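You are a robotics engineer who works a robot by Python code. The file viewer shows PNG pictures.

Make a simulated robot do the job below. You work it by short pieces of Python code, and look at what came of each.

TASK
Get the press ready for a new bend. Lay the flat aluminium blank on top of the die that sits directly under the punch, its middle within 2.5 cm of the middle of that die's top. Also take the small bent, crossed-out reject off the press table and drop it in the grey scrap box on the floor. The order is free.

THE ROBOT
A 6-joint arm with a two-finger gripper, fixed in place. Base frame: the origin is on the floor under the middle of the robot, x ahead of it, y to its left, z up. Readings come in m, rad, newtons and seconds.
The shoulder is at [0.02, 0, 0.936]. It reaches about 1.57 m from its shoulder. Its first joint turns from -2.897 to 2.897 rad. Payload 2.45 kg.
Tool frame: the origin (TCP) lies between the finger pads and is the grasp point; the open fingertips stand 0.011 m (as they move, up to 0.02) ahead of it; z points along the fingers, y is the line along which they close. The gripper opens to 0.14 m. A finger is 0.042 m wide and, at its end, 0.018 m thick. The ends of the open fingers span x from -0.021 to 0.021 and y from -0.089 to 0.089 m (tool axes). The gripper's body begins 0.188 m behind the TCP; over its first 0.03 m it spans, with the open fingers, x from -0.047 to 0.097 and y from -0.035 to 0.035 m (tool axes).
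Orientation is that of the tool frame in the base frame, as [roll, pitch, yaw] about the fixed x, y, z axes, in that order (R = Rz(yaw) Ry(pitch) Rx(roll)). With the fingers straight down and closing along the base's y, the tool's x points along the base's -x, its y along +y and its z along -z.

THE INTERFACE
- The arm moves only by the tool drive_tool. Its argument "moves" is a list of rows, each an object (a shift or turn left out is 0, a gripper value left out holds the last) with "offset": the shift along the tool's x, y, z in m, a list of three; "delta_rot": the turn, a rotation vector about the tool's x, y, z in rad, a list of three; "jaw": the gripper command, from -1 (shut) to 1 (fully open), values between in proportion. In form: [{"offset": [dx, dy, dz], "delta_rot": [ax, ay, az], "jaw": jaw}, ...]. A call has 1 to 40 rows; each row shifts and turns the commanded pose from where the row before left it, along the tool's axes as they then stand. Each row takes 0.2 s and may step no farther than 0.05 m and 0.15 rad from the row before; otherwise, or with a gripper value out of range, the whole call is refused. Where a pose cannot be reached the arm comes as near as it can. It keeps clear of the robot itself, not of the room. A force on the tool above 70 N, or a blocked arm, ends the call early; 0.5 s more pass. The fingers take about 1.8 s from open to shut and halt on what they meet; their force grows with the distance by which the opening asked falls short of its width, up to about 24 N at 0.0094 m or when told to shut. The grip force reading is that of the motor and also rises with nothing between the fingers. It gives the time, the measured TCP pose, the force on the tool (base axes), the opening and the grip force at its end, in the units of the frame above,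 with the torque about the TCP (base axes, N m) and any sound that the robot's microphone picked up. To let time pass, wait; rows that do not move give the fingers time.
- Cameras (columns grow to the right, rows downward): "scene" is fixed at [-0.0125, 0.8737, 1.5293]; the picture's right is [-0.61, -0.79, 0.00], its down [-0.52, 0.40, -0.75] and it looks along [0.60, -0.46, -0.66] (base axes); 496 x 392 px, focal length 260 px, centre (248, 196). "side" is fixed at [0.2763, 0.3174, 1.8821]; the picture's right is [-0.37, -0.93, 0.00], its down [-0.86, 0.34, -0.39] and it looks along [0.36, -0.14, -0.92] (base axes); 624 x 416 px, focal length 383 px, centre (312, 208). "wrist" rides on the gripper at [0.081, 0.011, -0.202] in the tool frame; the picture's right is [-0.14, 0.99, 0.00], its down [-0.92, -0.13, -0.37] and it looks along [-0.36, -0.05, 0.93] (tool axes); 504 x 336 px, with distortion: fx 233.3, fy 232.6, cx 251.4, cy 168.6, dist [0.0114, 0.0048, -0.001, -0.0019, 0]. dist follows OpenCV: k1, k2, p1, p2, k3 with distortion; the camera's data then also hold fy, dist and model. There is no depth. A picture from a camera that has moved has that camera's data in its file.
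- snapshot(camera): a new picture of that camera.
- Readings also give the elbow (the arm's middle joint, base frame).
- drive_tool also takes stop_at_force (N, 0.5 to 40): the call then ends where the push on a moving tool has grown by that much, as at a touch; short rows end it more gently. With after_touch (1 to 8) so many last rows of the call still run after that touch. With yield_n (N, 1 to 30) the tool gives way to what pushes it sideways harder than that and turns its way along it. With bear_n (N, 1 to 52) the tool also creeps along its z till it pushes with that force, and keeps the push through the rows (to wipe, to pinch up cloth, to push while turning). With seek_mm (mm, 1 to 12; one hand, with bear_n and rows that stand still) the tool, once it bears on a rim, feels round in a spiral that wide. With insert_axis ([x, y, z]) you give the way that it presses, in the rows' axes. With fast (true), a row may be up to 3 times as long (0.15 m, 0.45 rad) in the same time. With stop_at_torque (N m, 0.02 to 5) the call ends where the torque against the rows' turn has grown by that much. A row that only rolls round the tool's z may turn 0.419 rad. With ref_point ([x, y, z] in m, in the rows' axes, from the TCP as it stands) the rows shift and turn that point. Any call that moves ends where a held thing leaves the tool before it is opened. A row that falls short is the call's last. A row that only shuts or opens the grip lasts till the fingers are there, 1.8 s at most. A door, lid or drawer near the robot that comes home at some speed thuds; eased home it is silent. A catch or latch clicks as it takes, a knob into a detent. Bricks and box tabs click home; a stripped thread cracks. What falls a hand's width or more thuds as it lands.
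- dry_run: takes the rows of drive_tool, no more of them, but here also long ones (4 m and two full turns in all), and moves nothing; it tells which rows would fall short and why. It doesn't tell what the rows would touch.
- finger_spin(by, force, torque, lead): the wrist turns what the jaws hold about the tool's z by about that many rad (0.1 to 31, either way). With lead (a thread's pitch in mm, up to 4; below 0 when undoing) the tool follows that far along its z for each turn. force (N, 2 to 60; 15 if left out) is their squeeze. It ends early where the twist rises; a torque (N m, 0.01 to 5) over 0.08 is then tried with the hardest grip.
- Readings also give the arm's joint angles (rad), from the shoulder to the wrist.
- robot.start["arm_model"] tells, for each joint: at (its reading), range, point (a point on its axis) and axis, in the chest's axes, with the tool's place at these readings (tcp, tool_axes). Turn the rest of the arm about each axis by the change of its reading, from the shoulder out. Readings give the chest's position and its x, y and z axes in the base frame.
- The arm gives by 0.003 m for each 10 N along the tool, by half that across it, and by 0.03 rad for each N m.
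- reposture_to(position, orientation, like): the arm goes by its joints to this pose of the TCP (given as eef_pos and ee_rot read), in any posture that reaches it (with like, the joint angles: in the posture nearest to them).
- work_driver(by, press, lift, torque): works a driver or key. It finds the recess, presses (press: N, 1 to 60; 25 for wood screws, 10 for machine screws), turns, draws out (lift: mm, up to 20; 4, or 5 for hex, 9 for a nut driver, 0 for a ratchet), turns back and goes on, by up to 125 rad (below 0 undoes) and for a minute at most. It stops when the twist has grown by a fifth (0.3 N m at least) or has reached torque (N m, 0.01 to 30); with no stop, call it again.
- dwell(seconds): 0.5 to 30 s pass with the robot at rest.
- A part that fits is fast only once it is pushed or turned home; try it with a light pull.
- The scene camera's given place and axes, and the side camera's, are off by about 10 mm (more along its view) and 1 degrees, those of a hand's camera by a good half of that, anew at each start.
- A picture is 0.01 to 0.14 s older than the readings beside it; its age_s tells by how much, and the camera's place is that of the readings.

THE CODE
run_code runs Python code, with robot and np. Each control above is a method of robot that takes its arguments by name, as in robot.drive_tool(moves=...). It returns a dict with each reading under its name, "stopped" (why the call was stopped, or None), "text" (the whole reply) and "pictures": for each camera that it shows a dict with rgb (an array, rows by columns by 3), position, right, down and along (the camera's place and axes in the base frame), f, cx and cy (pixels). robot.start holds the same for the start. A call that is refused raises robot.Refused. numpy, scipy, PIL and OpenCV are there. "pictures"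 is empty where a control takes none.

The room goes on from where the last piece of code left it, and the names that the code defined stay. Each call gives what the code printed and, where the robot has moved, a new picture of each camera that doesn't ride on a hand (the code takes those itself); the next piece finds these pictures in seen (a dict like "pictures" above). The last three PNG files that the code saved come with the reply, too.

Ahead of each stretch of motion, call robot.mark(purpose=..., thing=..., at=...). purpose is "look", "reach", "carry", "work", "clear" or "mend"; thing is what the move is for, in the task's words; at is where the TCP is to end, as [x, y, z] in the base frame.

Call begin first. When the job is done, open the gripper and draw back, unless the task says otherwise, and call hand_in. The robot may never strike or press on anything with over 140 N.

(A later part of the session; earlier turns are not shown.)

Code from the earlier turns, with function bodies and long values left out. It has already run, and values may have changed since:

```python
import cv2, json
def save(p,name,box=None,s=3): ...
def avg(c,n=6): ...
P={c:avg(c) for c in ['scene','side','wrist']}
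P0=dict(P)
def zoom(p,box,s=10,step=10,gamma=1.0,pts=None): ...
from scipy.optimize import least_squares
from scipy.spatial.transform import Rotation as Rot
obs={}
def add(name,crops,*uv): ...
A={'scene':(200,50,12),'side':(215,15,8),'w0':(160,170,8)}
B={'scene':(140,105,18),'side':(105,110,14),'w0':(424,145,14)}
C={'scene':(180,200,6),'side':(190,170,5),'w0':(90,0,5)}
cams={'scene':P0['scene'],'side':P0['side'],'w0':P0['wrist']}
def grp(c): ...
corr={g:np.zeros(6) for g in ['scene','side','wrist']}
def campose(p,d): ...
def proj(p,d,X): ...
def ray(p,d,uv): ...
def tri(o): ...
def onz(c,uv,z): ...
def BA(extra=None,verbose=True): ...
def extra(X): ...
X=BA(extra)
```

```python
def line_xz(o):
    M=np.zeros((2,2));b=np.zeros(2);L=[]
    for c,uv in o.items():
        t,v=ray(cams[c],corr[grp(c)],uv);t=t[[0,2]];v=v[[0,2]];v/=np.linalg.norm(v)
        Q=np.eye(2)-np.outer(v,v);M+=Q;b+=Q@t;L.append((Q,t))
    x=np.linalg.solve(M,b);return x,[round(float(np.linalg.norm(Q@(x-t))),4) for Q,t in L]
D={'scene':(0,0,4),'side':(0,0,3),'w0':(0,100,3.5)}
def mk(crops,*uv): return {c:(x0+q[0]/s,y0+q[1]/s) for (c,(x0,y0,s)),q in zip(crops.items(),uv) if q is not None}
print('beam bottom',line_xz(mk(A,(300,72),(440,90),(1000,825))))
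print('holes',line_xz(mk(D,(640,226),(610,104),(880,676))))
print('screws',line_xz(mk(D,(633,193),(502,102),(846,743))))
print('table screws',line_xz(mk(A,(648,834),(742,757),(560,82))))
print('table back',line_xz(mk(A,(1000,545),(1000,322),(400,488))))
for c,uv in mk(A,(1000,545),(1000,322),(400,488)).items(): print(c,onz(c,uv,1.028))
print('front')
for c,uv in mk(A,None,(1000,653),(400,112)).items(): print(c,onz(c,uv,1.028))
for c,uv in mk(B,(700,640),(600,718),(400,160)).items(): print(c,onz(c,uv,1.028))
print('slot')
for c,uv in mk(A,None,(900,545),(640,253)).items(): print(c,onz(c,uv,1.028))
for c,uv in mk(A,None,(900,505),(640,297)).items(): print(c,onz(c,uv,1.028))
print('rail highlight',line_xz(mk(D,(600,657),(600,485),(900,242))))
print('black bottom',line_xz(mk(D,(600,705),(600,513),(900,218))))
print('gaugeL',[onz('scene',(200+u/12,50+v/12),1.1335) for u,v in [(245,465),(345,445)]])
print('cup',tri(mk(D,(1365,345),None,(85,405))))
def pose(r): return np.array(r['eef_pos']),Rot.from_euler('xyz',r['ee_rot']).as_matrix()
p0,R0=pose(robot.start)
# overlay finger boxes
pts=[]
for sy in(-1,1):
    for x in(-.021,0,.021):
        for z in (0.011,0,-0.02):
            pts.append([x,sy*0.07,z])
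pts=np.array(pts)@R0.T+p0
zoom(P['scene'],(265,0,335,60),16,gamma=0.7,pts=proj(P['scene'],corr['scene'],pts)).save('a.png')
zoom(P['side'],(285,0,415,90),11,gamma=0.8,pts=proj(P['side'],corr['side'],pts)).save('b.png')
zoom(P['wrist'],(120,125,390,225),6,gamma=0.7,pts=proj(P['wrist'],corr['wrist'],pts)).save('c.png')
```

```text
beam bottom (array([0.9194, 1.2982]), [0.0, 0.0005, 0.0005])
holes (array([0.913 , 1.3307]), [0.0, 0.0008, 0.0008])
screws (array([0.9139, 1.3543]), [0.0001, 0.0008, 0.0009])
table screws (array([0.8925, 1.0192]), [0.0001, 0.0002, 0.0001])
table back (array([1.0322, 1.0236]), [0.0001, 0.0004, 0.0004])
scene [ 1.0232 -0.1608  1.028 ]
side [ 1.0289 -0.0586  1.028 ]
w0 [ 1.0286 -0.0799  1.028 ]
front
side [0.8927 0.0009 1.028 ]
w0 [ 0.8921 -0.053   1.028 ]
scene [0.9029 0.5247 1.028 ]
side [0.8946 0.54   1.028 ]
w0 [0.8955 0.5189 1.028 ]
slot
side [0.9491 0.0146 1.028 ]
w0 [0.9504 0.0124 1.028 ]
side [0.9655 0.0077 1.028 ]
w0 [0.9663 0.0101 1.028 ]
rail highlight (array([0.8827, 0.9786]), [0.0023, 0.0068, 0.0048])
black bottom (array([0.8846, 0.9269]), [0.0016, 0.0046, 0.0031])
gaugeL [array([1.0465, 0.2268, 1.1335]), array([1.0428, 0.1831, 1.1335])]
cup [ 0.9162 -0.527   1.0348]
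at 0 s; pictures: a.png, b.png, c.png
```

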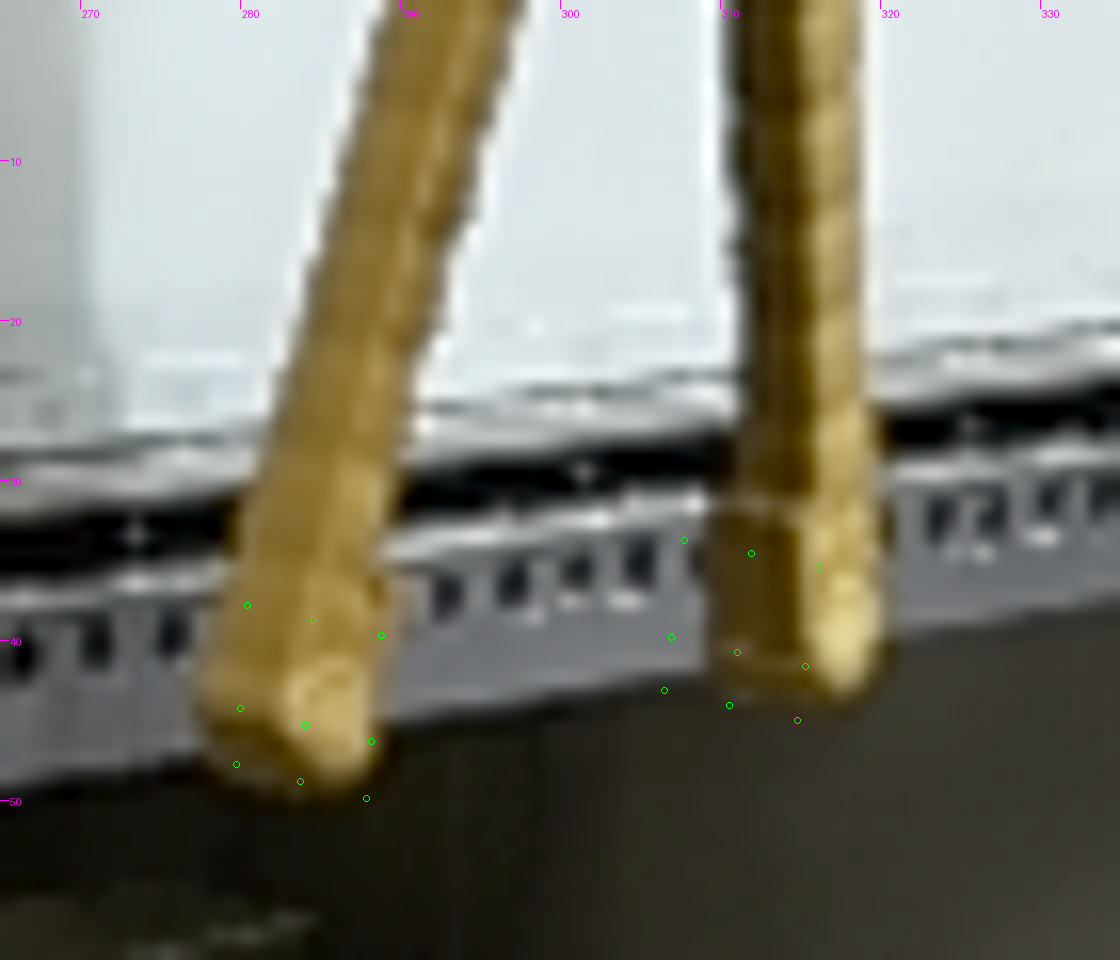

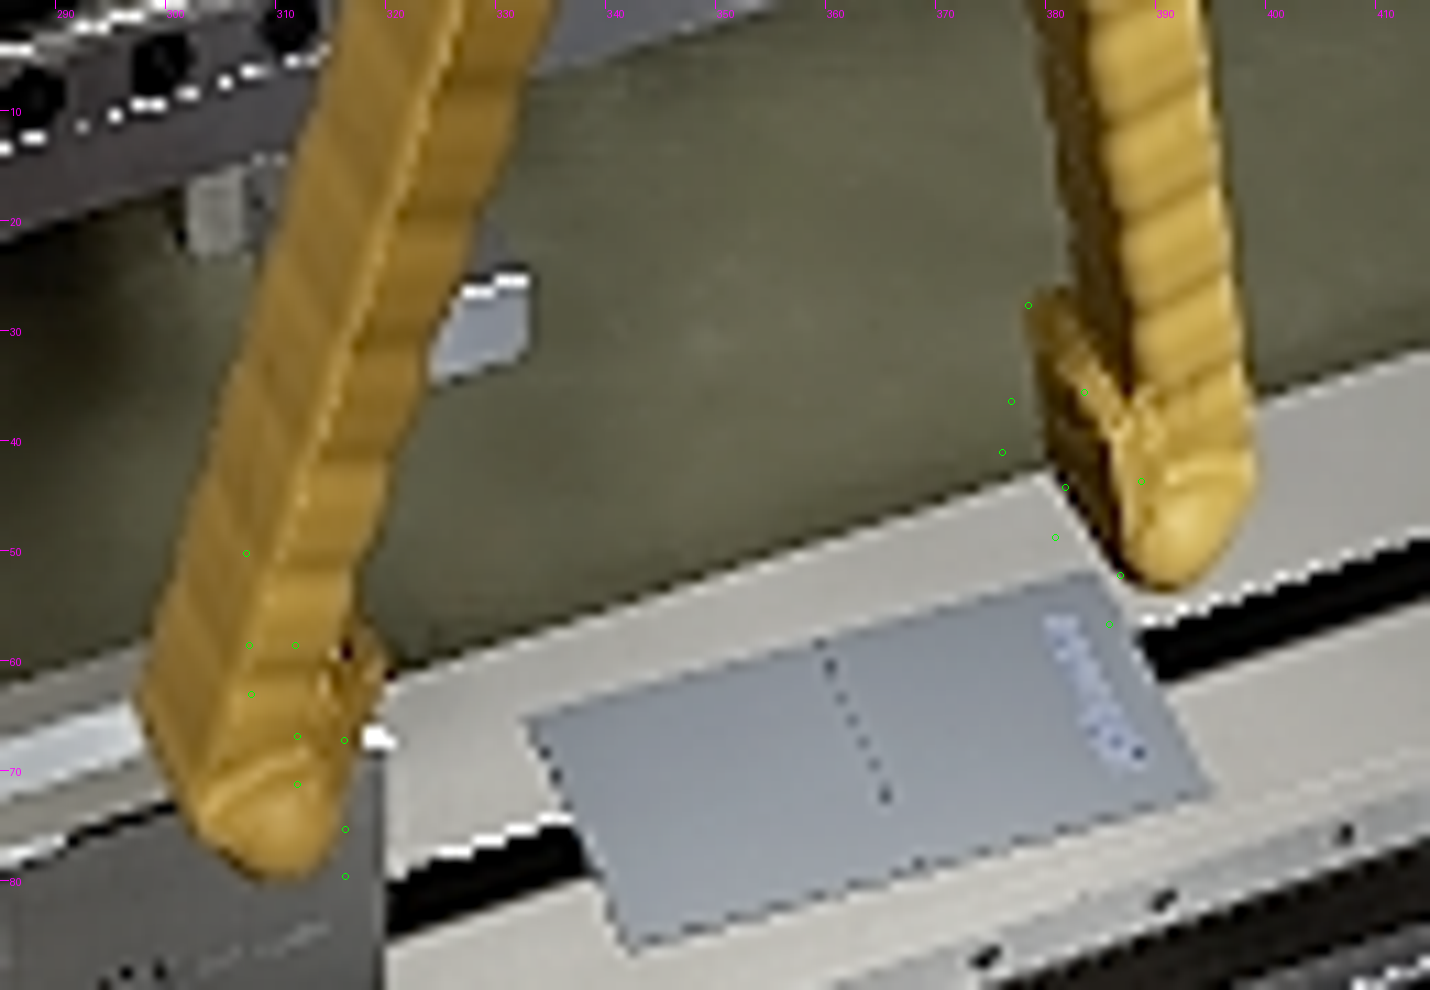

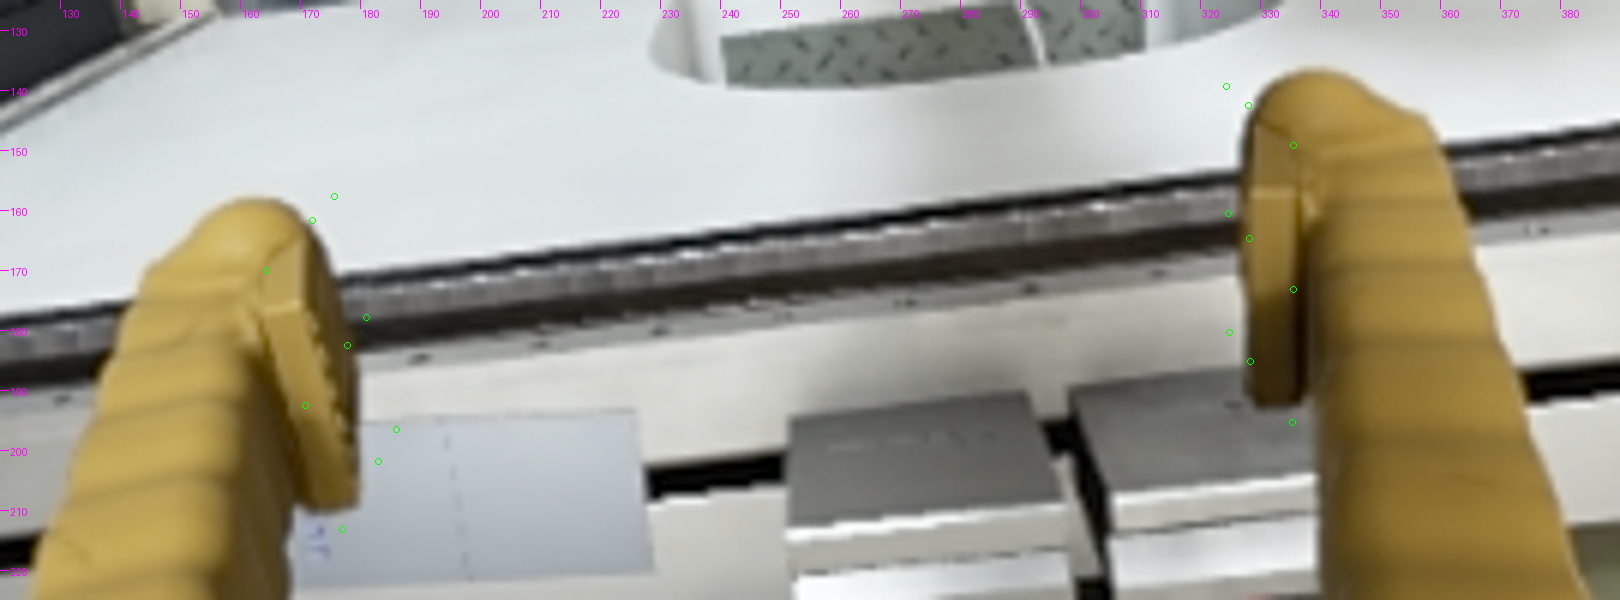

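```python
AM=robot.start['arm_model']
cp=np.array(robot.start['chest position']);cR=np.array(robot.start['chest axes']).T
def fk(q,full=False):
    R=np.eye(3);t=np.zeros(3);js=[]
    for i in range(7):
        a=np.array(AM['axis'][i]);p=np.array(AM['point'][i])
        js.append(cp+cR@(R@p+t))
        if np.linalg.norm(a)<.5: continue
        Ri=Rot.from_rotvec(a/np.linalg.norm(a)*(q[i]-AM['at'][i])).as_matrix()
        t=t+R@(p-Ri@p);R=R@Ri
    p=cp+cR@(R@np.array(AM['tcp'])+t);Rt=cR@R@np.array(AM['tool_axes']).T
    return (p,Rt,np.array(js)) if full else (p,Rt)
idx=[0,1,3,4,5,6]
def ik(p,R,q0):
    q0=np.array(q0,float)
    def f(x):
        q=np.zeros(7);q[idx]=x;a,b=fk(q)
        return np.r_[a-p,0.3*Rot.from_matrix(b@R.T).as_rotvec(),1e-4*(x-q0[idx])]
    s=least_squares(f,q0[idx]);q=np.zeros(7);q[idx]=s.x;return q
def ori(yaw,dip,roll=0):
    # degrees; tool z heads to yaw, dips below level; roll 0: y level, camera underneath
    a=np.radians(dip)
    z=np.array([np.cos(a),0,-np.sin(a)]);y=np.array([0,1.,0]);x=np.cross(y,z)
    return Rot.from_euler('z',yaw,degrees=True).as_matrix()@np.c_[x,y,z]@Rot.from_euler('z',roll,degrees=True).as_matrix()
q0=np.array(robot.start['joint angles']);print(fk(q0))
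for dip in (45,55):
    q=q0
    for n,p,R in [('pre',[.957,-.1,1.09],ori(-4,dip)),('d0',[.957,-.1,1.055],ori(-4,dip)),('d.5',[.937,-.1,1.055],ori(-27,dip)),('d1',[.917,-.1,1.055],ori(-50,dip))]:
        q=ik(np.array(p),R,q);print(dip,n,q,fk(q,True)[2][5])
for roll in (90,-90):
  for s in (1,-1):
    qq=q.copy();qq[5]=s*1.0
    for n,p,R in [('g',[.865,-.14,1.03],ori(30,0,roll)),('pl',[.893,.208,1.122],ori(-10,0,roll)),('rej',[.965,.539,1.058],ori(0,45,0)),('box',[.55,.5,.2],ori(0,90,0))]:
        qq=ik(np.array(p),R,qq);print(roll,s,n,qq,fk(qq,True)[2][5],fk(qq,True)[2][3])
```

```text
(array([0.7445, 0.0688, 1.3473]), array([[-1.    ,  0.0003, -0.0005],
       [ 0.0003,  1.    ,  0.    ],
       [ 0.0005,  0.    , -1.    ]]))
45 pre [ 0.1168  0.2796  0.      1.9103  0.1981  0.1701 -0.2289] [ 0.7313 -0.0842  1.3163]
45 d0 [ 0.1168  0.3067  0.      1.9436  0.3043  0.1114 -0.3361] [ 0.7313 -0.0842  1.2813]
45 d.5 [-0.005   0.3057  0.      1.9451 -1.1257  0.3672  1.4478] [0.7354 0.0027 1.2813]
45 d1 [-0.0986  0.354   0.      1.8684 -1.0692  0.7284  1.7389] [0.7715 0.0733 1.2813]
55 pre [ 0.1142  0.3096  0.      1.7913  0.061   0.4309 -0.0922] [ 0.7739 -0.0872  1.3521]
55 d0 [ 0.1142  0.3324  0.      1.8274  0.0701  0.3722 -0.1021] [ 0.7739 -0.0872  1.3171]
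55 d.5 [ 0.021   0.3258  0.      1.8376 -0.5681  0.4822  0.8913] [ 0.7735 -0.0167  1.3171]
55 d1 [-0.0533  0.3591  0.      1.7851 -0.741   0.7464  1.419 ] [0.799  0.0406 1.3171]
90 1 g [ 0.4854  0.5183  0.      2.2354 -1.0435 -1.3681  1.9036] [ 0.5879 -0.3     1.03  ] [ 0.3645 -0.1821  1.5209]
90 1 pl [-0.4433  0.3686  0.      2.2434  0.6886 -1.1464  1.2438] [0.5779 0.2636 1.122 ] [0.2894 0.1266 1.5723]
90 1 rej [-0.6449  0.5322  0.      1.5578  2.236  -0.5707 -1.8326] [0.7387 0.539  1.2843] [0.338  0.2377 1.5154]
90 1 box [-0.758   1.31    0.      1.8468  0.0029 -0.0153  0.7547] [0.55 0.5  0.52] [0.5212 0.4727 1.0706]
90 -1 g [ 0.4854  0.5183  0.      2.2354 -1.0435 -1.3681  1.9036] [ 0.5879 -0.3     1.03  ] [ 0.3645 -0.1821  1.5209]
90 -1 pl [-0.4433  0.3686  0.      2.2434  0.6886 -1.1464  1.2438] [0.5779 0.2636 1.122 ] [0.2894 0.1266 1.5723]
90 -1 rej [-0.6449  0.5322  0.      1.5578  2.236  -0.5707 -1.8326] [0.7387 0.539  1.2843] [0.338  0.2377 1.5154]
90 -1 box [-0.758   1.31    0.      1.8468  0.0029 -0.0153  0.7547] [0.55 0.5  0.52] [0.5212 0.4727 1.0706]
-90 1 g [ 0.4854  0.5182  0.      2.2355 -4.185   1.3679  1.9036] [ 0.5879 -0.3     1.03  ] [ 0.3645 -0.1821  1.5209]
-90 1 pl [-0.4433  0.3685  0.      2.2434 -2.4529  1.1462  1.2437] [0.5779 0.2636 1.122 ] [0.2893 0.1266 1.5723]
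-90 1 rej [-0.6449  0.5322  0.      1.5577 -0.9055  0.5706  1.3088] [0.7387 0.539  1.2843] [0.338  0.2377 1.5154]
-90 1 box [-0.7581  1.31    0.      1.8468 -3.1388  0.0152  3.8965] [0.55 0.5  0.52] [0.5211 0.4727 1.0706]
-90 -1 g [ 0.4854  0.5182  0.      2.2354 -1.0435 -1.368  -1.2379] [ 0.5879 -0.3     1.03  ] [ 0.3645 -0.1821  1.5209]
-90 -1 pl [-0.4433  0.3685  0.      2.2434  0.6886 -1.1464 -1.8978] [0.5779 0.2636 1.122 ] [0.2893 0.1266 1.5723]
-90 -1 rej [-0.6449  0.5322  0.      1.5578  2.236  -0.5707 -1.8327] [0.7387 0.539  1.2843] [0.338  0.2377 1.5154]
-90 -1 box [-0.758   1.31    0.      1.8468  0.0029 -0.0153  0.7547] [0.55 0.5  0.52] [0.5212 0.4727 1.0706]
at 0 s; pictures: none, as the robot has not moved
```

```python
S={'r':robot.start,'jaw':1.0}
S['p'],S['R']=pose(robot.start)
def jawof(w): return float(np.clip(w/0.07-1,-1,1))
def rows_from(poses,jaws=None,start=None):
    p,R=start if start is not None else (S['p'],S['R']);rows=[]
    for i,(a,B_) in enumerate(poses):
        row={'offset':(R.T@(a-p)).tolist(),'delta_rot':Rot.from_matrix(R.T@B_).as_rotvec().tolist()}
        if jaws is not None: row['jaw']=float(jaws[i])
        rows.append(row);p,R=a,B_
    return rows
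def sample(fn,v=0.04,w=0.12,ramp=2.5,nmin=2):
    ss=np.linspace(0,1,301);ps=[fn(s) for s in ss]
    d=[max(np.linalg.norm(b[0]-a[0])/v,Rot.from_matrix(a[1].T@b[1]).magnitude()/w,1e-6) for a,b in zip(ps,ps[1:])]
    c=np.r_[0,np.cumsum(d)];n=nmin
    while True:
        k=np.arange(n)+.5;sp=np.minimum(1,np.minimum(k,n-k)/ramp)
        if sp.sum()>=c[-1]:break
        n+=1
    s=np.interp(np.cumsum(sp)/sp.sum()*c[-1],c,ss)
    return [fn(x) for x in s],s
def slerp(Ra,Rb,s): return Ra@Rot.from_rotvec(s*Rot.from_matrix(Ra.T@Rb).as_rotvec()).as_matrix()
def bez(pts,s):
    pts=[np.array(p,float) for p in pts]
    while len(pts)>1: pts=[a+(b-a)*s for a,b in zip(pts,pts[1:])]
    return pts[0]
def sm(s,a=0,b=1): t=np.clip((s-a)/(b-a),0,1);return t*t*(3-2*t)
def show(r):
    print({k:r[k] for k in ['stopped','time_s','eef_pos','ee_rot','ft_force','ft_torque','grip_width','gripper_force','joint angles']})
def run(poses,jaws=None,**kw):
    rows=rows_from(poses,jaws)
    r=robot.drive_tool(moves=rows,**kw);S['r']=r
    if jaws is not None:S['jaw']=float(jaws[-1])
    pm,Rm=pose(r)
    print(r['text']);print('err',pm-poses[-1][0],Rot.from_matrix(Rm@poses[-1][1].T).as_rotvec())
    S['p'],S['R']=(pm,Rm) if r['stopped'] else poses[-1]
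    return r
def trace(poses,q=None,every=1):
    q=np.array(S['r']['joint angles']) if q is None else q
    for i,(p,R) in enumerate(poses):
        q=ik(p,R,q)
        if i%every==0 or i==len(poses)-1:print(i,p,q.round(2),fk(q,True)[2][5])
    return q
bc=np.mean([X[n] for n in ['b_nl','b_fl','b_fr','b_nr']],0);print(bc)
pa,Ra=S['p'],S['R'];pb=np.array([bc[0]+0.003,bc[1],1.085]);Rb=ori(-4,50)
poses,s=sample(lambda s:(bez([pa,[0.87,-0.08,1.2],pb],s),slerp(Ra,Rb,s)))
trace(poses)
jaws=1+(jawof(0.10)-1)*sm(s,0,.7)
d=robot.dry_run(moves=rows_from(poses,jaws));print(d['text'])
robot.mark(purpose='reach',thing='flat aluminium blank',at=[float(pb[0]),float(pb[1]),1.053])
r=run(poses,jaws)
W1=avg('wrist',4);cams['w1']=W1
zoom(W1,(0,0,504,336),3,step=20).save('c.png')
```

```text
[ 0.9554 -0.1005  1.0295]
0 [0.7488 0.0641 1.3406] [-0.09  0.19  0.    1.39 -0.    1.55  0.09] [0.7451 0.0641 1.6606]
1 [0.7612 0.0498 1.3262] [-0.07  0.18  0.    1.42 -0.    1.49  0.08] [0.7464 0.0501 1.6459]
2 [0.7821 0.0265 1.3017] [-0.04  0.18  0.    1.47 -0.01  1.38  0.05] [0.7481 0.0277 1.6199]
3 [0.8033 0.0043 1.2766] [-0.01  0.19  0.    1.51 -0.01  1.27  0.03] [0.7494 0.0064 1.5921]
4 [ 0.8249 -0.0168  1.2509] [ 0.02  0.19  0.    1.56 -0.01  1.15  0.01] [ 0.7504 -0.0135  1.5621]
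5 [ 0.847  -0.0365  1.2244] [ 0.04  0.2   0.    1.61 -0.    1.03 -0.01] [ 0.7511 -0.0319  1.5297]
6 [ 0.8694 -0.0546  1.1971] [ 0.06  0.21  0.    1.66  0.01  0.89 -0.03] [ 0.7516 -0.0484  1.4945]
7 [ 0.8923 -0.0706  1.1689] [ 0.08  0.22  0.    1.71  0.02  0.75 -0.05] [ 0.7519 -0.0627  1.4563]
8 [ 0.9156 -0.0842  1.1397] [ 0.1   0.24  0.    1.76  0.04  0.6  -0.07] [ 0.7522 -0.0742  1.4147]
9 [ 0.9393 -0.0948  1.1097] [ 0.11  0.27  0.    1.81  0.06  0.43 -0.1 ] [ 0.7526 -0.0825  1.3693]
10 [ 0.9536 -0.0993  1.0912] [ 0.12  0.29  0.    1.84  0.09  0.33 -0.12] [ 0.753  -0.0856  1.3402]
11 [ 0.9584 -0.1005  1.085 ] [ 0.12  0.3   0.    1.85  0.1   0.29 -0.13] [ 0.7532 -0.0862  1.3301]
every row is in reach
time_s: 2.9
eef_pos: [0.9553, -0.0996, 1.0856]
ee_rot: [3.139, 0.695, 3.069]
ft_force: [-0.3, 0.5, -0.6]
ft_torque: [-0.01, -0.02, 0.01]
grip_width: 0.1004
gripper_force: 0.0
joint angles: [0.115, 0.295, 0.0, 1.854, 0.096, 0.3, -0.124]
elbow: [0.2698, -0.028, 1.5909]
joints allow a turn about the tool's z of: [3.142, -2.793]
chest position: [0.001, -0.0007, 0.9364]
chest axes: [[1.0, -0.0002, -0.0001], [0.0002, 1.0, 0.0], [0.0001, 0.0, 1.0]]
err [-0.0031  0.0009  0.0006] [ 0.0022  0.003  -0.0011]
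at 3 s; pictures: scene, side, c.png
```

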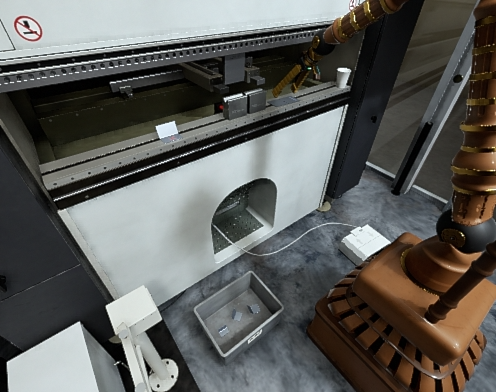

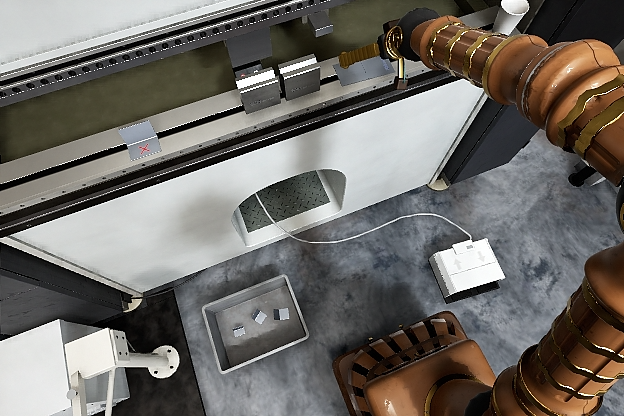

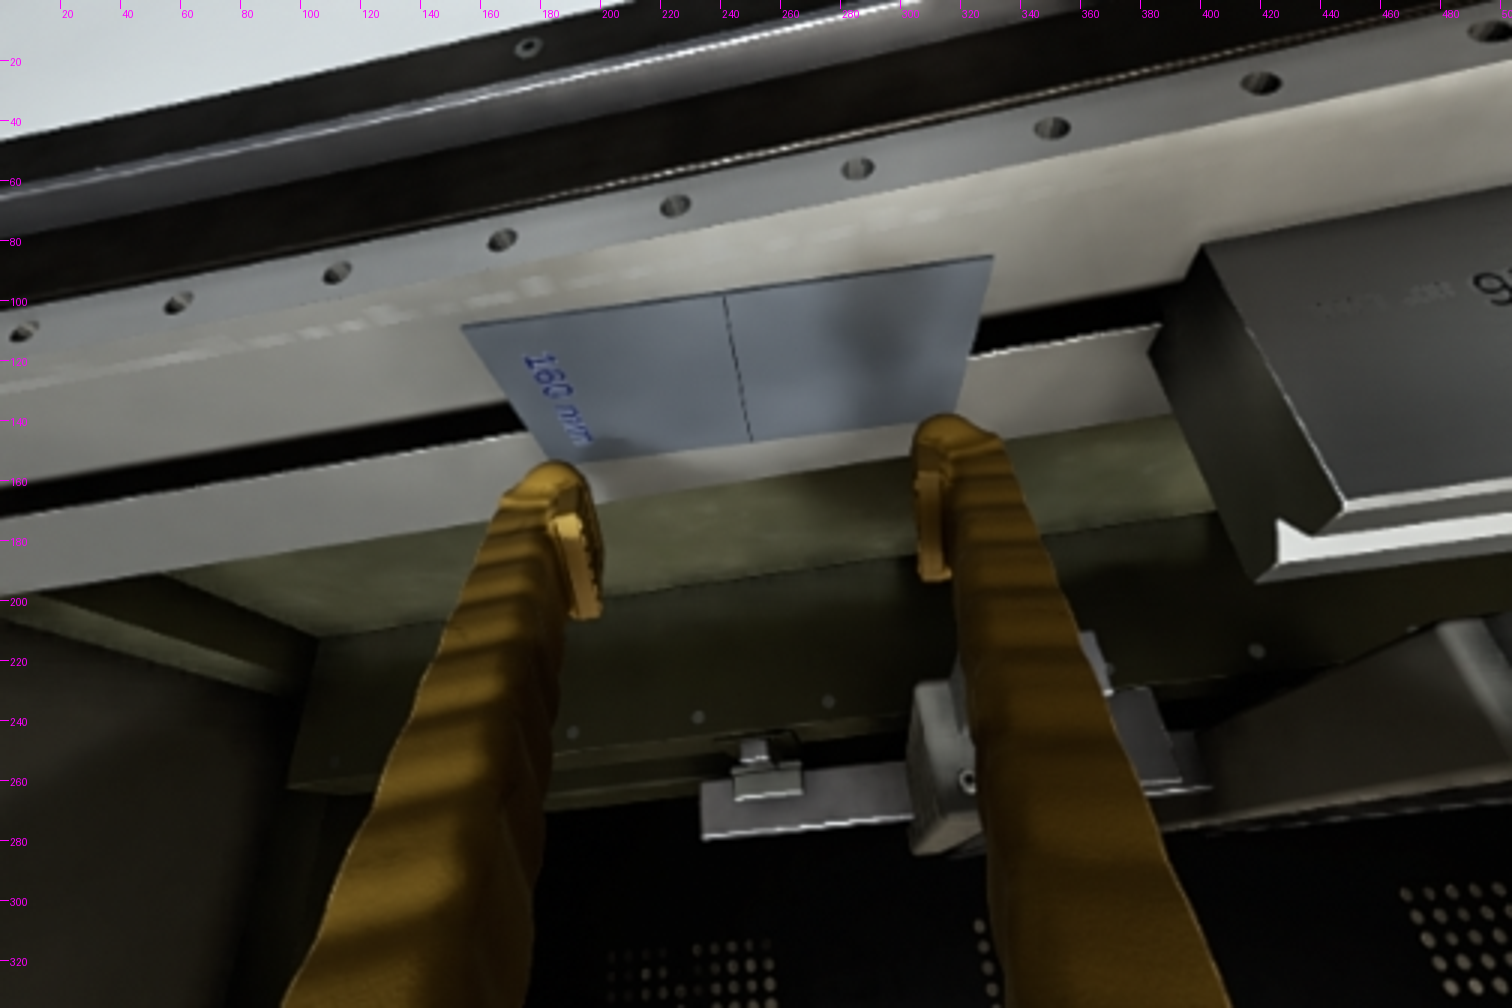

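```python
r=robot.snapshot(camera='wrist');print(r['text'])
print({k:v for k,v in W1.items() if k!='rgb'})
E={'w1':(0,0,3)}
add('b_nl',E,(993,258));add('b_nr',E,(463,327))
add('dR_fbr',E,(1203,244));add('dR_ftr',E,(1346,509))
add('dR_btr',E,(1256,582));add('dR_btr',A,None,None,(752,502))
add('b_mn',E,(724,294));add('b_mf',E,(752,442))
def extra(X):
    r=[X['spot'][2]/0.005]
    zs=[X[n][2] for n in ['b_nl','b_fl','b_fr','b_nr','r_bl','r_br','r_fl','r_fr','r_x']]
    r+=list((np.array(zs)-np.mean(zs))/0.001)
    r.append((np.linalg.norm(X['b_nl']-X['b_nr'])-0.16)/0.0005)
    return r
X=BA(extra)
zt=X['b_nl'][2]
print([onz('w1',obs[n]['w1'],zt) for n in('b_mn','b_mf')])
print('edge',[onz('w1',(u/3,v/3),zt-.002) for u,v in[(1200,124),(800,203),(1450,72),(500,262)]])
zoom(W1,(140,0,360,170),7,gamma=0.7).save('c.png')
zoom(seen['side'],(300,0,560,130),6,gamma=0.6).save('b.png')
zoom(seen['scene'],(240,0,400,130),8,gamma=0.6).save('a.png')
```

```text
taken
{'position': array([ 0.7665, -0.0756,  1.1901]), 'right': array([0.1766, 0.9803, 0.0879]), 'down': array([ 0.46  , -0.1611,  0.8732]), 'along': array([ 0.8702, -0.1137, -0.4794]), 'f': 233.3, 'cx': 251.4, 'cy': 168.6, 'fy': 232.6, 'dist': array([ 0.0114,  0.0048, -0.001 , -0.0019,  0.    ]), 'model': 'radial', 'age_s': 0.018}
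{'scene': array([-0.006 , -0.0111, -0.0057,  0.0075,  0.0004, -0.0063]), 'side': array([-0.0021,  0.0002, -0.0096,  0.0003, -0.0112,  0.0097]), 'wrist': array([-0.0018, -0.0018, -0.0004, -0.004 ,  0.0026, -0.0078])} 32.756790912780104
b_nl [ 0.9231 -0.02    1.0324] [0.0028 0.0032 0.0021] {'scene': 0.4, 'side': 0.3, 'w0': 0.1, 'w1': 0.2}
b_fl [ 1.0037 -0.0256  1.0318] [0.0031 0.0034 0.0023] {'scene': 0.3, 'side': 0.0, 'w0': 0.1}
b_fr [ 0.992  -0.1836  1.0321] [0.0034 0.0037 0.0023] {'scene': 0.4, 'side': 0.2}
b_nr [ 0.9116 -0.1795  1.0318] [0.0028 0.0032 0.0021] {'scene': 0.2, 'side': 0.0, 'w1': 0.0}
dL_fbl [0.9346 0.2595 1.0349] [0.004  0.0036 0.0034] {'scene': 0.2, 'side': 0.1}
dL_fbr [0.9343 0.1588 1.0354] [0.0033 0.0034 0.0029] {'scene': 0.2, 'side': 0.3, 'w0': 0.2}
dL_ftl [0.9359 0.2589 1.1214] [0.0038 0.0035 0.0031] {'scene': 0.3, 'side': 0.2}
dL_ftr [0.9344 0.1577 1.1222] [0.003  0.0033 0.0027] {'scene': 0.1, 'side': 0.2, 'w0': 0.1}
dL_btl [0.9833 0.2572 1.1221] [0.0038 0.0036 0.0032] {'scene': 0.3, 'side': 0.2}
dL_btr [0.9819 0.1571 1.1231] [0.0031 0.0034 0.0028] {'scene': 0.6, 'side': 0.3, 'w0': 0.4}
dR_fbl [0.935  0.1422 1.0339] [0.0033 0.0034 0.003 ] {'scene': 0.5, 'side': 0.1, 'w0': 0.2}
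dR_fbr [0.935  0.0428 1.0317] [0.0028 0.0033 0.0024] {'scene': 0.7, 'side': 0.2, 'w0': 0.2, 'w1': 0.2}
dR_ftl [0.9369 0.142  1.1198] [0.003  0.0033 0.0027] {'scene': 0.5, 'side': 0.2, 'w0': 0.1}
dR_ftr [0.9348 0.0418 1.1215] [0.0025 0.0032 0.0022] {'scene': 0.1, 'side': 0.2, 'w0': 0.2, 'w1': 0.1}
dR_btl [0.9828 0.1419 1.1221] [0.0031 0.0034 0.0028] {'scene': 0.3, 'side': 0.3, 'w0': 0.2}
p_l [0.9592 0.2589 1.1817] [0.0036 0.0035 0.003 ] {'scene': 0.1, 'side': 0.0}
p_r [0.959  0.1581 1.1816] [0.0028 0.0033 0.0026] {'scene': 0.3, 'side': 0.2, 'w0': 0.0}
gauge_tr [ 1.0412 -0.0376  1.1361] [0.0035 0.0035 0.0035] {'scene': 0.4, 'side': 0.3, 'w0': 0.1}
gauge_br [ 1.0423 -0.0389  1.1118] [0.0035 0.0036 0.0035] {'scene': 0.2, 'side': 0.4, 'w0': 0.2}
r_tl [0.9798 0.5791 1.078 ] [0.0041 0.0042 0.0024] {'scene': 0.6, 'side': 0.3, 'w0': 0.5}
r_tr [0.9785 0.4983 1.0795] [0.0039 0.004  0.0024] {'scene': 0.3, 'side': 0.3, 'w0': 0.2}
r_bl [0.9604 0.5802 1.0323] [0.0042 0.0042 0.0022] {'scene': 0.3, 'side': 0.4, 'w0': 0.2}
r_br [0.9606 0.4999 1.0315] [0.0039 0.004  0.0022] {'scene': 0.2, 'side': 0.3, 'w0': 0.2}
r_fl [0.9118 0.5801 1.0315] [0.0041 0.0042 0.0022] {'scene': 0.4, 'side': 0.1, 'w0': 0.2}
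r_fr [0.9119 0.499  1.0311] [0.0039 0.004  0.0022] {'scene': 0.4, 'side': 0.2, 'w0': 0.2}
r_x [0.9343 0.5399 1.0324] [0.004  0.0041 0.0022] {'scene': 0.4, 'side': 0.1, 'w0': 0.1}
box_fr [0.6949 0.3109 0.1642] [0.0067 0.0052 0.0065] {'scene': 0.1, 'side': 0.2, 'w0': 0.3}
box_fl [0.6904 0.6954 0.1723] [0.0073 0.0061 0.0064] {'scene': 0.5, 'side': 0.2, 'w0': 0.8}
box_nl [0.4085 0.6935 0.1711] [0.0074 0.0062 0.0059] {'scene': 0.1, 'side': 0.2, 'w0': 0.2}
box_nr [0.4081 0.3121 0.1739] [0.0068 0.0054 0.006 ] {'scene': 0.1, 'side': 0.3, 'w0': 0.2}
arch_l [0.9708 0.4027 0.1156] [0.0073 0.0053 0.0075] {'scene': 0.3, 'side': 0.4, 'w0': 0.4}
arch_r [ 0.9748 -0.0349  0.1085] [0.0068 0.0051 0.0084] {'scene': 0.2, 'side': 0.2, 'w0': 0.1}
pedal [ 0.498  -0.5482  0.136 ] [0.0063 0.0064 0.008 ] {'scene': 0.3, 'side': 0.1, 'w0': 0.2}
spot [ 0.5175  0.0577 -0.0019] [0.0071 0.0056 0.0045] {'scene': 0.5, 'side': 0.5, 'w0': 0.8}
scrap [ 0.5871  0.4895 -0.0028] [0.0076 0.006  0.0072] {'scene': 0.1, 'side': 0.2, 'w0': 0.1}
dR_btr [0.9829 0.0425 1.1216] [0.0025 0.0033 0.0023] {'w1': 0.1, 'w0': 0.1}
[array([ 0.9174, -0.0996,  1.0324]), array([ 0.9981, -0.1054,  1.0324])]
edge [array([0.894 , 0.0273, 1.0304]), array([ 0.8927, -0.0736,  1.0304]), array([0.8947, 0.0832, 1.0304]), array([ 0.8923, -0.1577,  1.0304])]
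at 3 s; pictures: c.png, b.png, a.png
```

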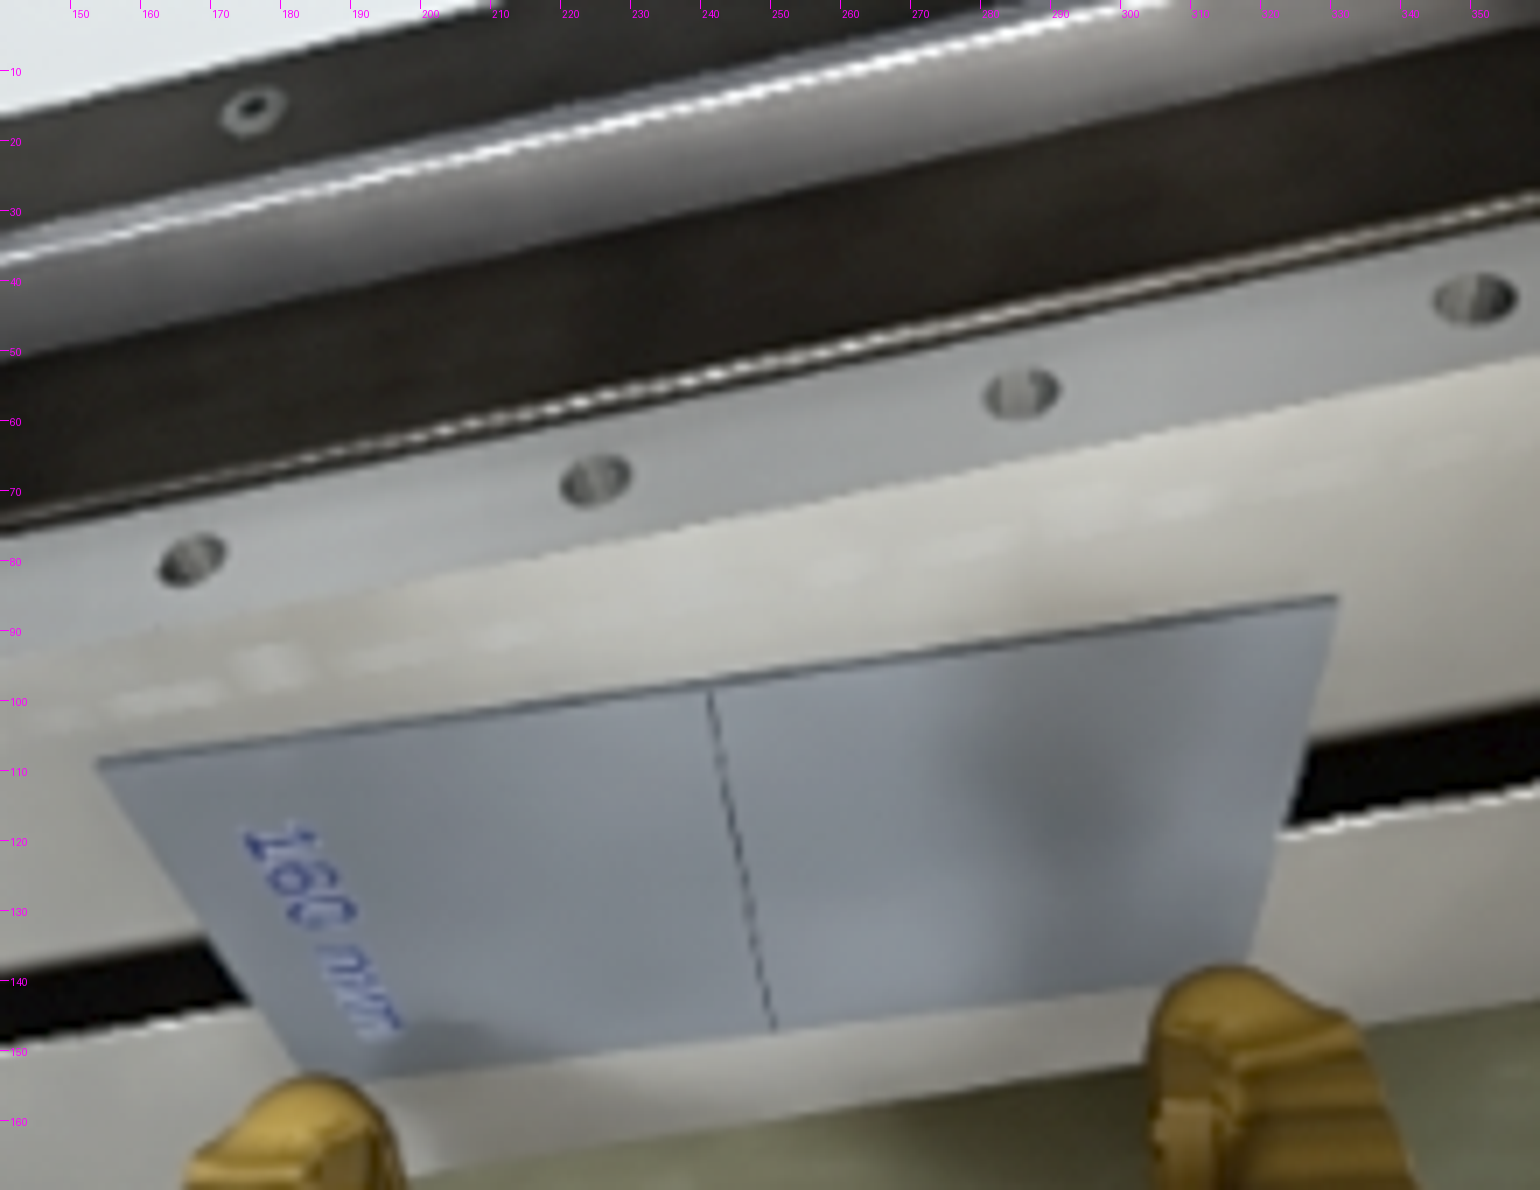

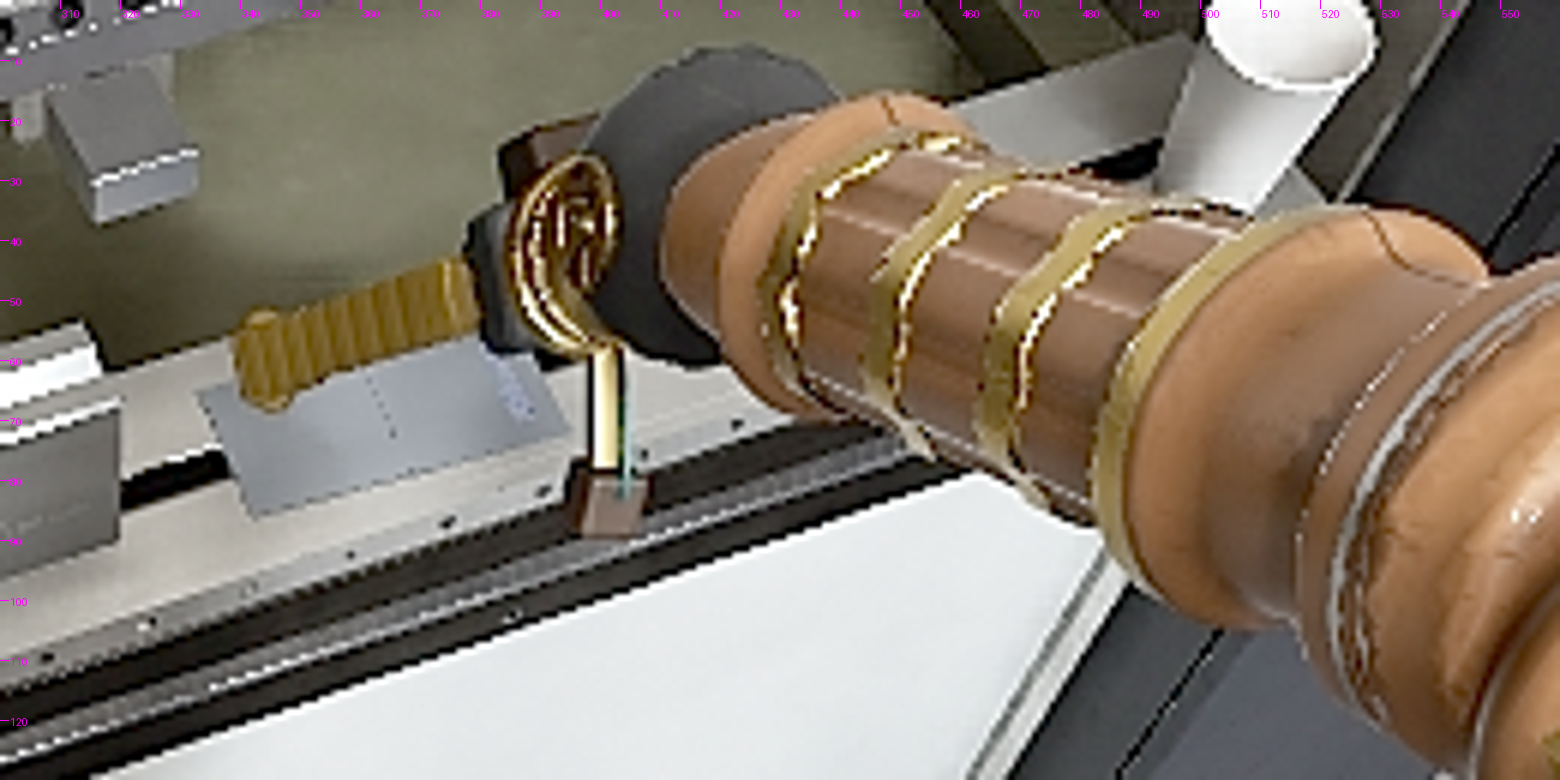

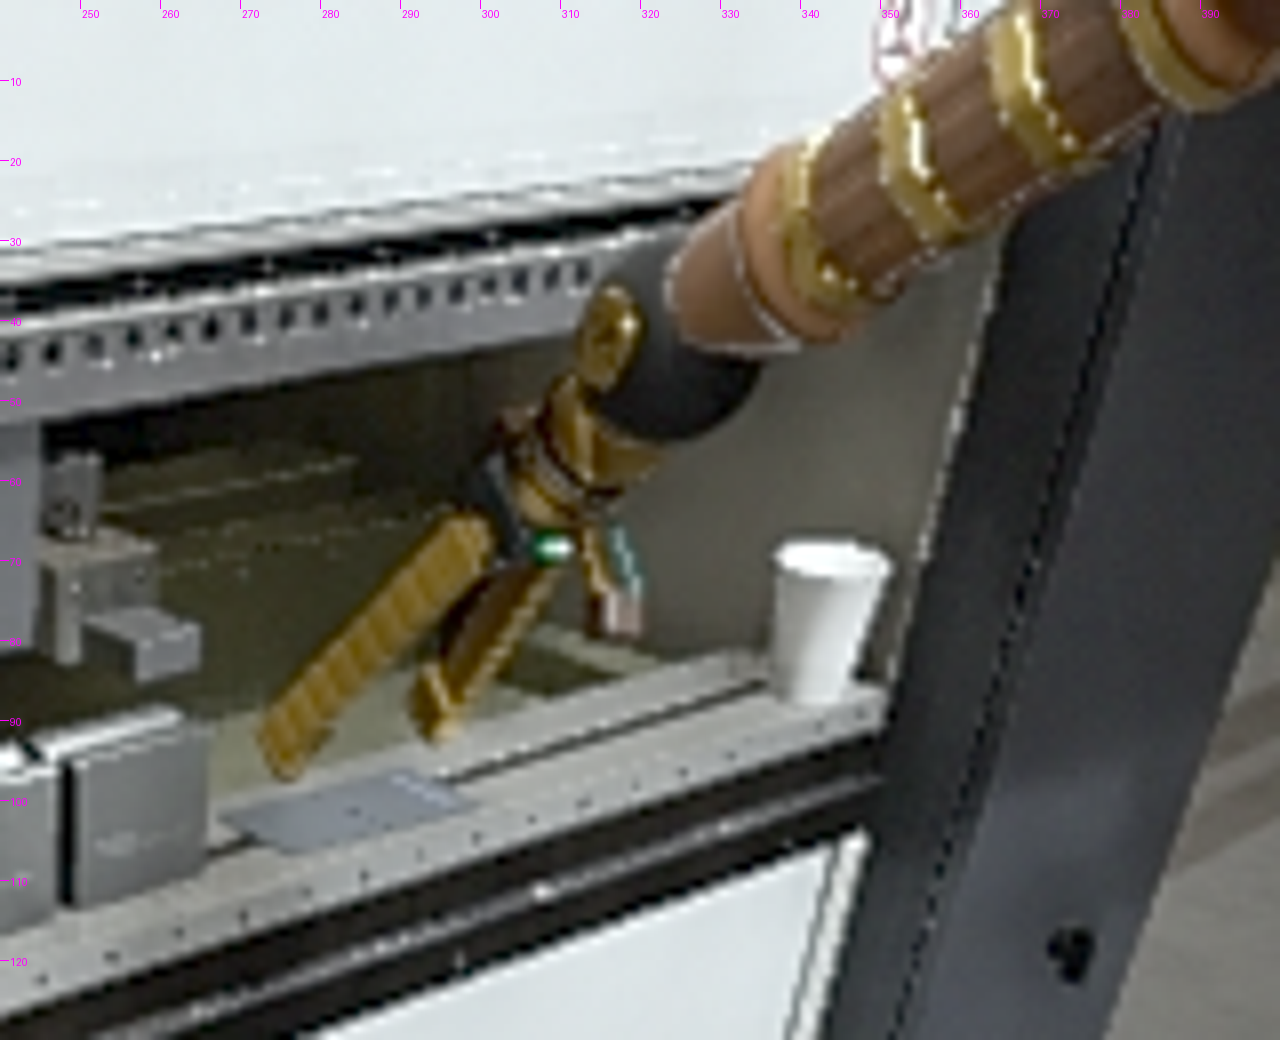

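```python
pa=S['p'].copy();pb=np.array([0.961,-0.1027,1.063])
poses=[(pa+(pb-pa)*s,Rb) for s in np.linspace(0,1,6)[1:]]+[(pb-[0,0,0.0015*k],Rb) for k in range(1,14)]
r=run(poses,stop_at_force=4)
W=avg('wrist',2)
zoom(W,(100,20,400,220),5,gamma=0.7).save('c.png')
```

```text
time_s: 6.3
eef_pos: [0.9584, -0.1021, 1.0528]
ee_rot: [-3.141, 0.696, 3.07]
ft_force: [-0.3, 0.8, 0.8]
ft_torque: [-0.02, -0.03, 0.01]
grip_width: 0.1004
gripper_force: 0.1
joint angles: [0.119, 0.323, 0.0, 1.878, 0.124, 0.25, -0.155]
elbow: [0.2828, -0.0334, 1.5842]
joints allow a turn about the tool's z of: [3.142, -2.793]
chest position: [0.001, -0.0007, 0.9364]
chest axes: [[1.0, -0.0002, -0.0001], [0.0002, 1.0, 0.0], [0.0001, 0.0, 1.0]]
stopped in row 15: the force on the tool changed by as much as was asked; the commanded pose now lies on the row's line, as far along as the tool got
err [-0.0026  0.0006  0.0093] [-0.0003  0.0022 -0.0022]
at 6 s; pictures: scene, side, c.png
```

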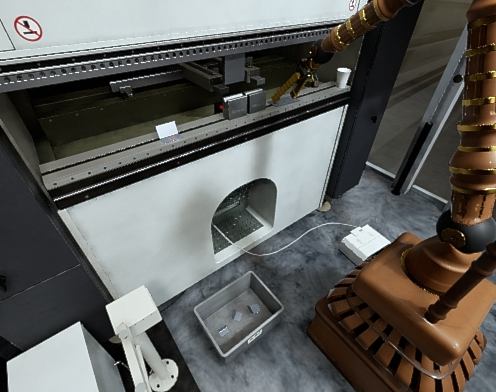

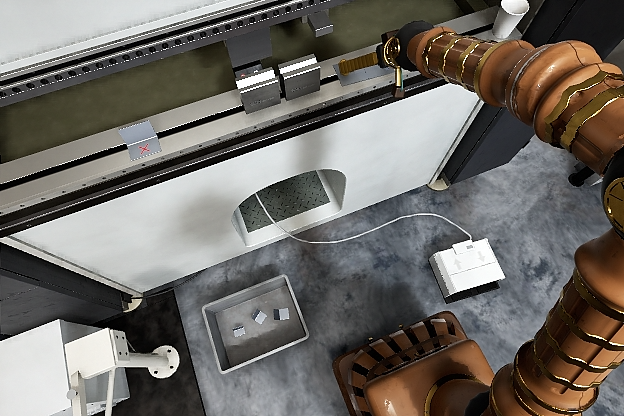

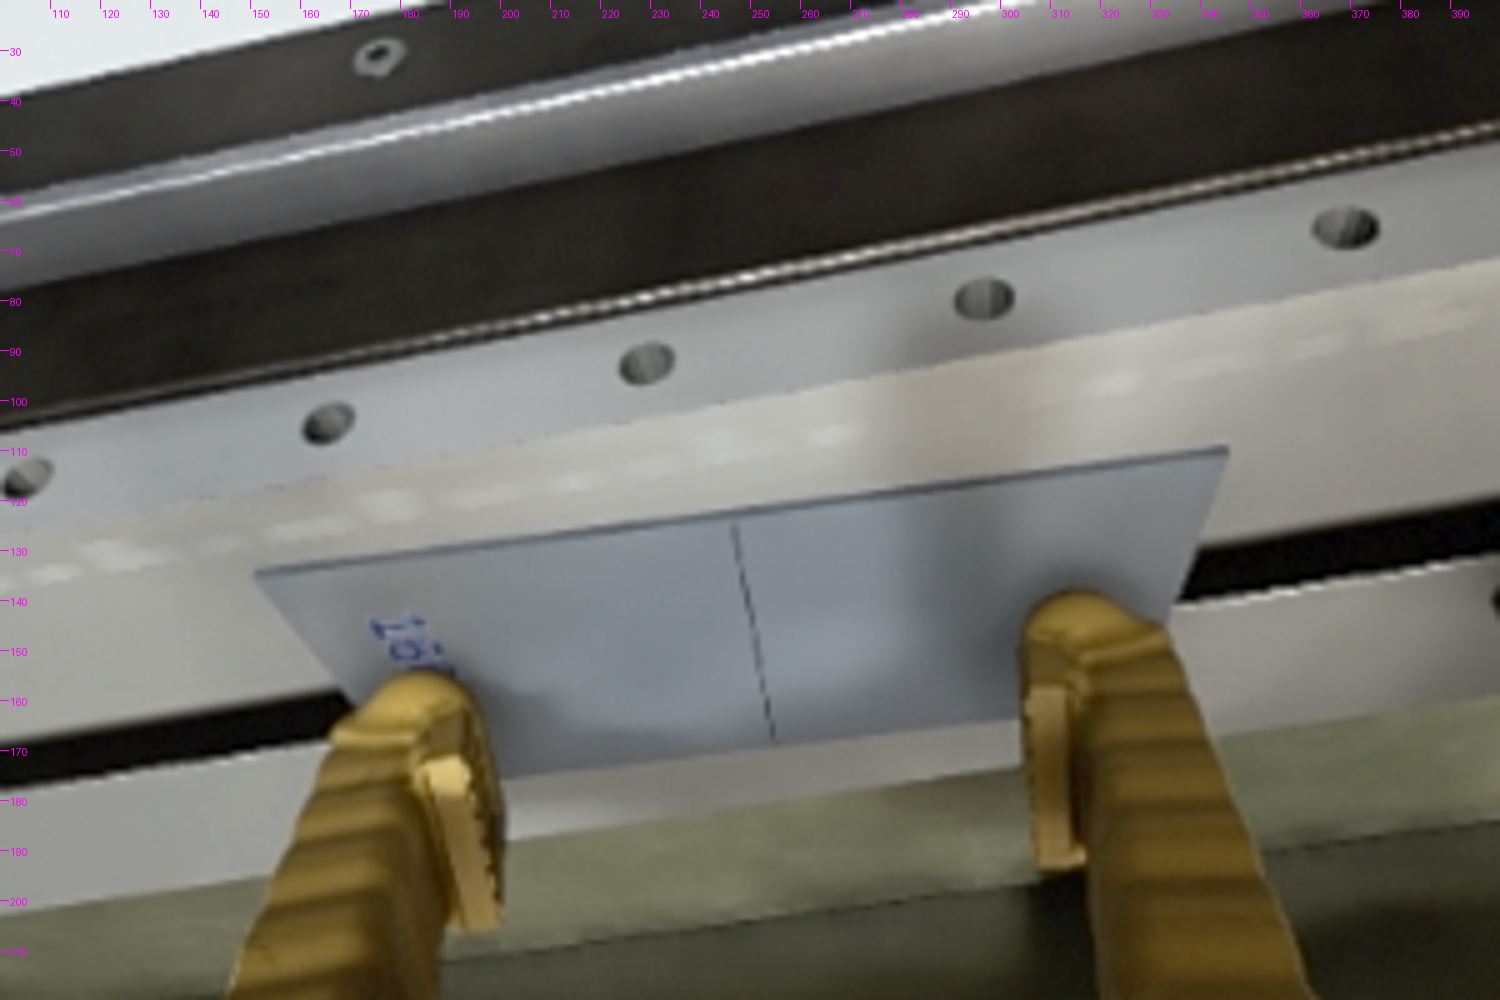

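```python
pd0,Rd0=S['p'].copy(),S['R'].copy()
pd1=np.array([0.919,-0.105,pd0[2]])
def dragpose(s): return pd0+(pd1-pd0)*s, Rot.from_euler('z',-52*s,degrees=True).as_matrix()@Rd0
ss=[0,0,0,.03,.09,.17,.25,.33,.39,.42]
poses=[dragpose(s) for s in ss]
print(robot.dry_run(moves=rows_from([dragpose(s) for s in np.linspace(0,1,14)]))['text'])
robot.mark(purpose='work',thing='flat aluminium blank',at=pd1.tolist())
ax=(Rd0.T@np.array([0,0,-1.])).tolist()
r=run(poses,bear_n=8,insert_axis=ax)
W=avg('wrist',2)
zoom(W,(100,20,400,220),5,gamma=0.7).save('c.png')
```

```text
every row is in reach
time_s: 8.7
eef_pos: [0.9434, -0.1032, 1.0551]
ee_rot: [3.141, 0.704, 2.698]
ft_force: [2.1, -1.4, 8.5]
ft_torque: [0.01, 0.0, 0.04]
grip_width: 0.1004
gripper_force: 0.9
joint angles: [0.019, 0.319, 0.0, 1.887, -0.789, 0.384, 1.084]
elbow: [0.2869, -0.0029, 1.5862]
joints allow a turn about the tool's z of: [1.92, -4.014]
chest position: [0.0009, -0.0007, 0.9364]
chest axes: [[1.0, -0.0002, 0.0], [0.0002, 1.0, 0.0], [0.0, 0.0, 1.0]]
err [0.0015 0.0001 0.0023] [-0.0026 -0.0076  0.0099]
at 9 s; pictures: scene, side, c.png
```

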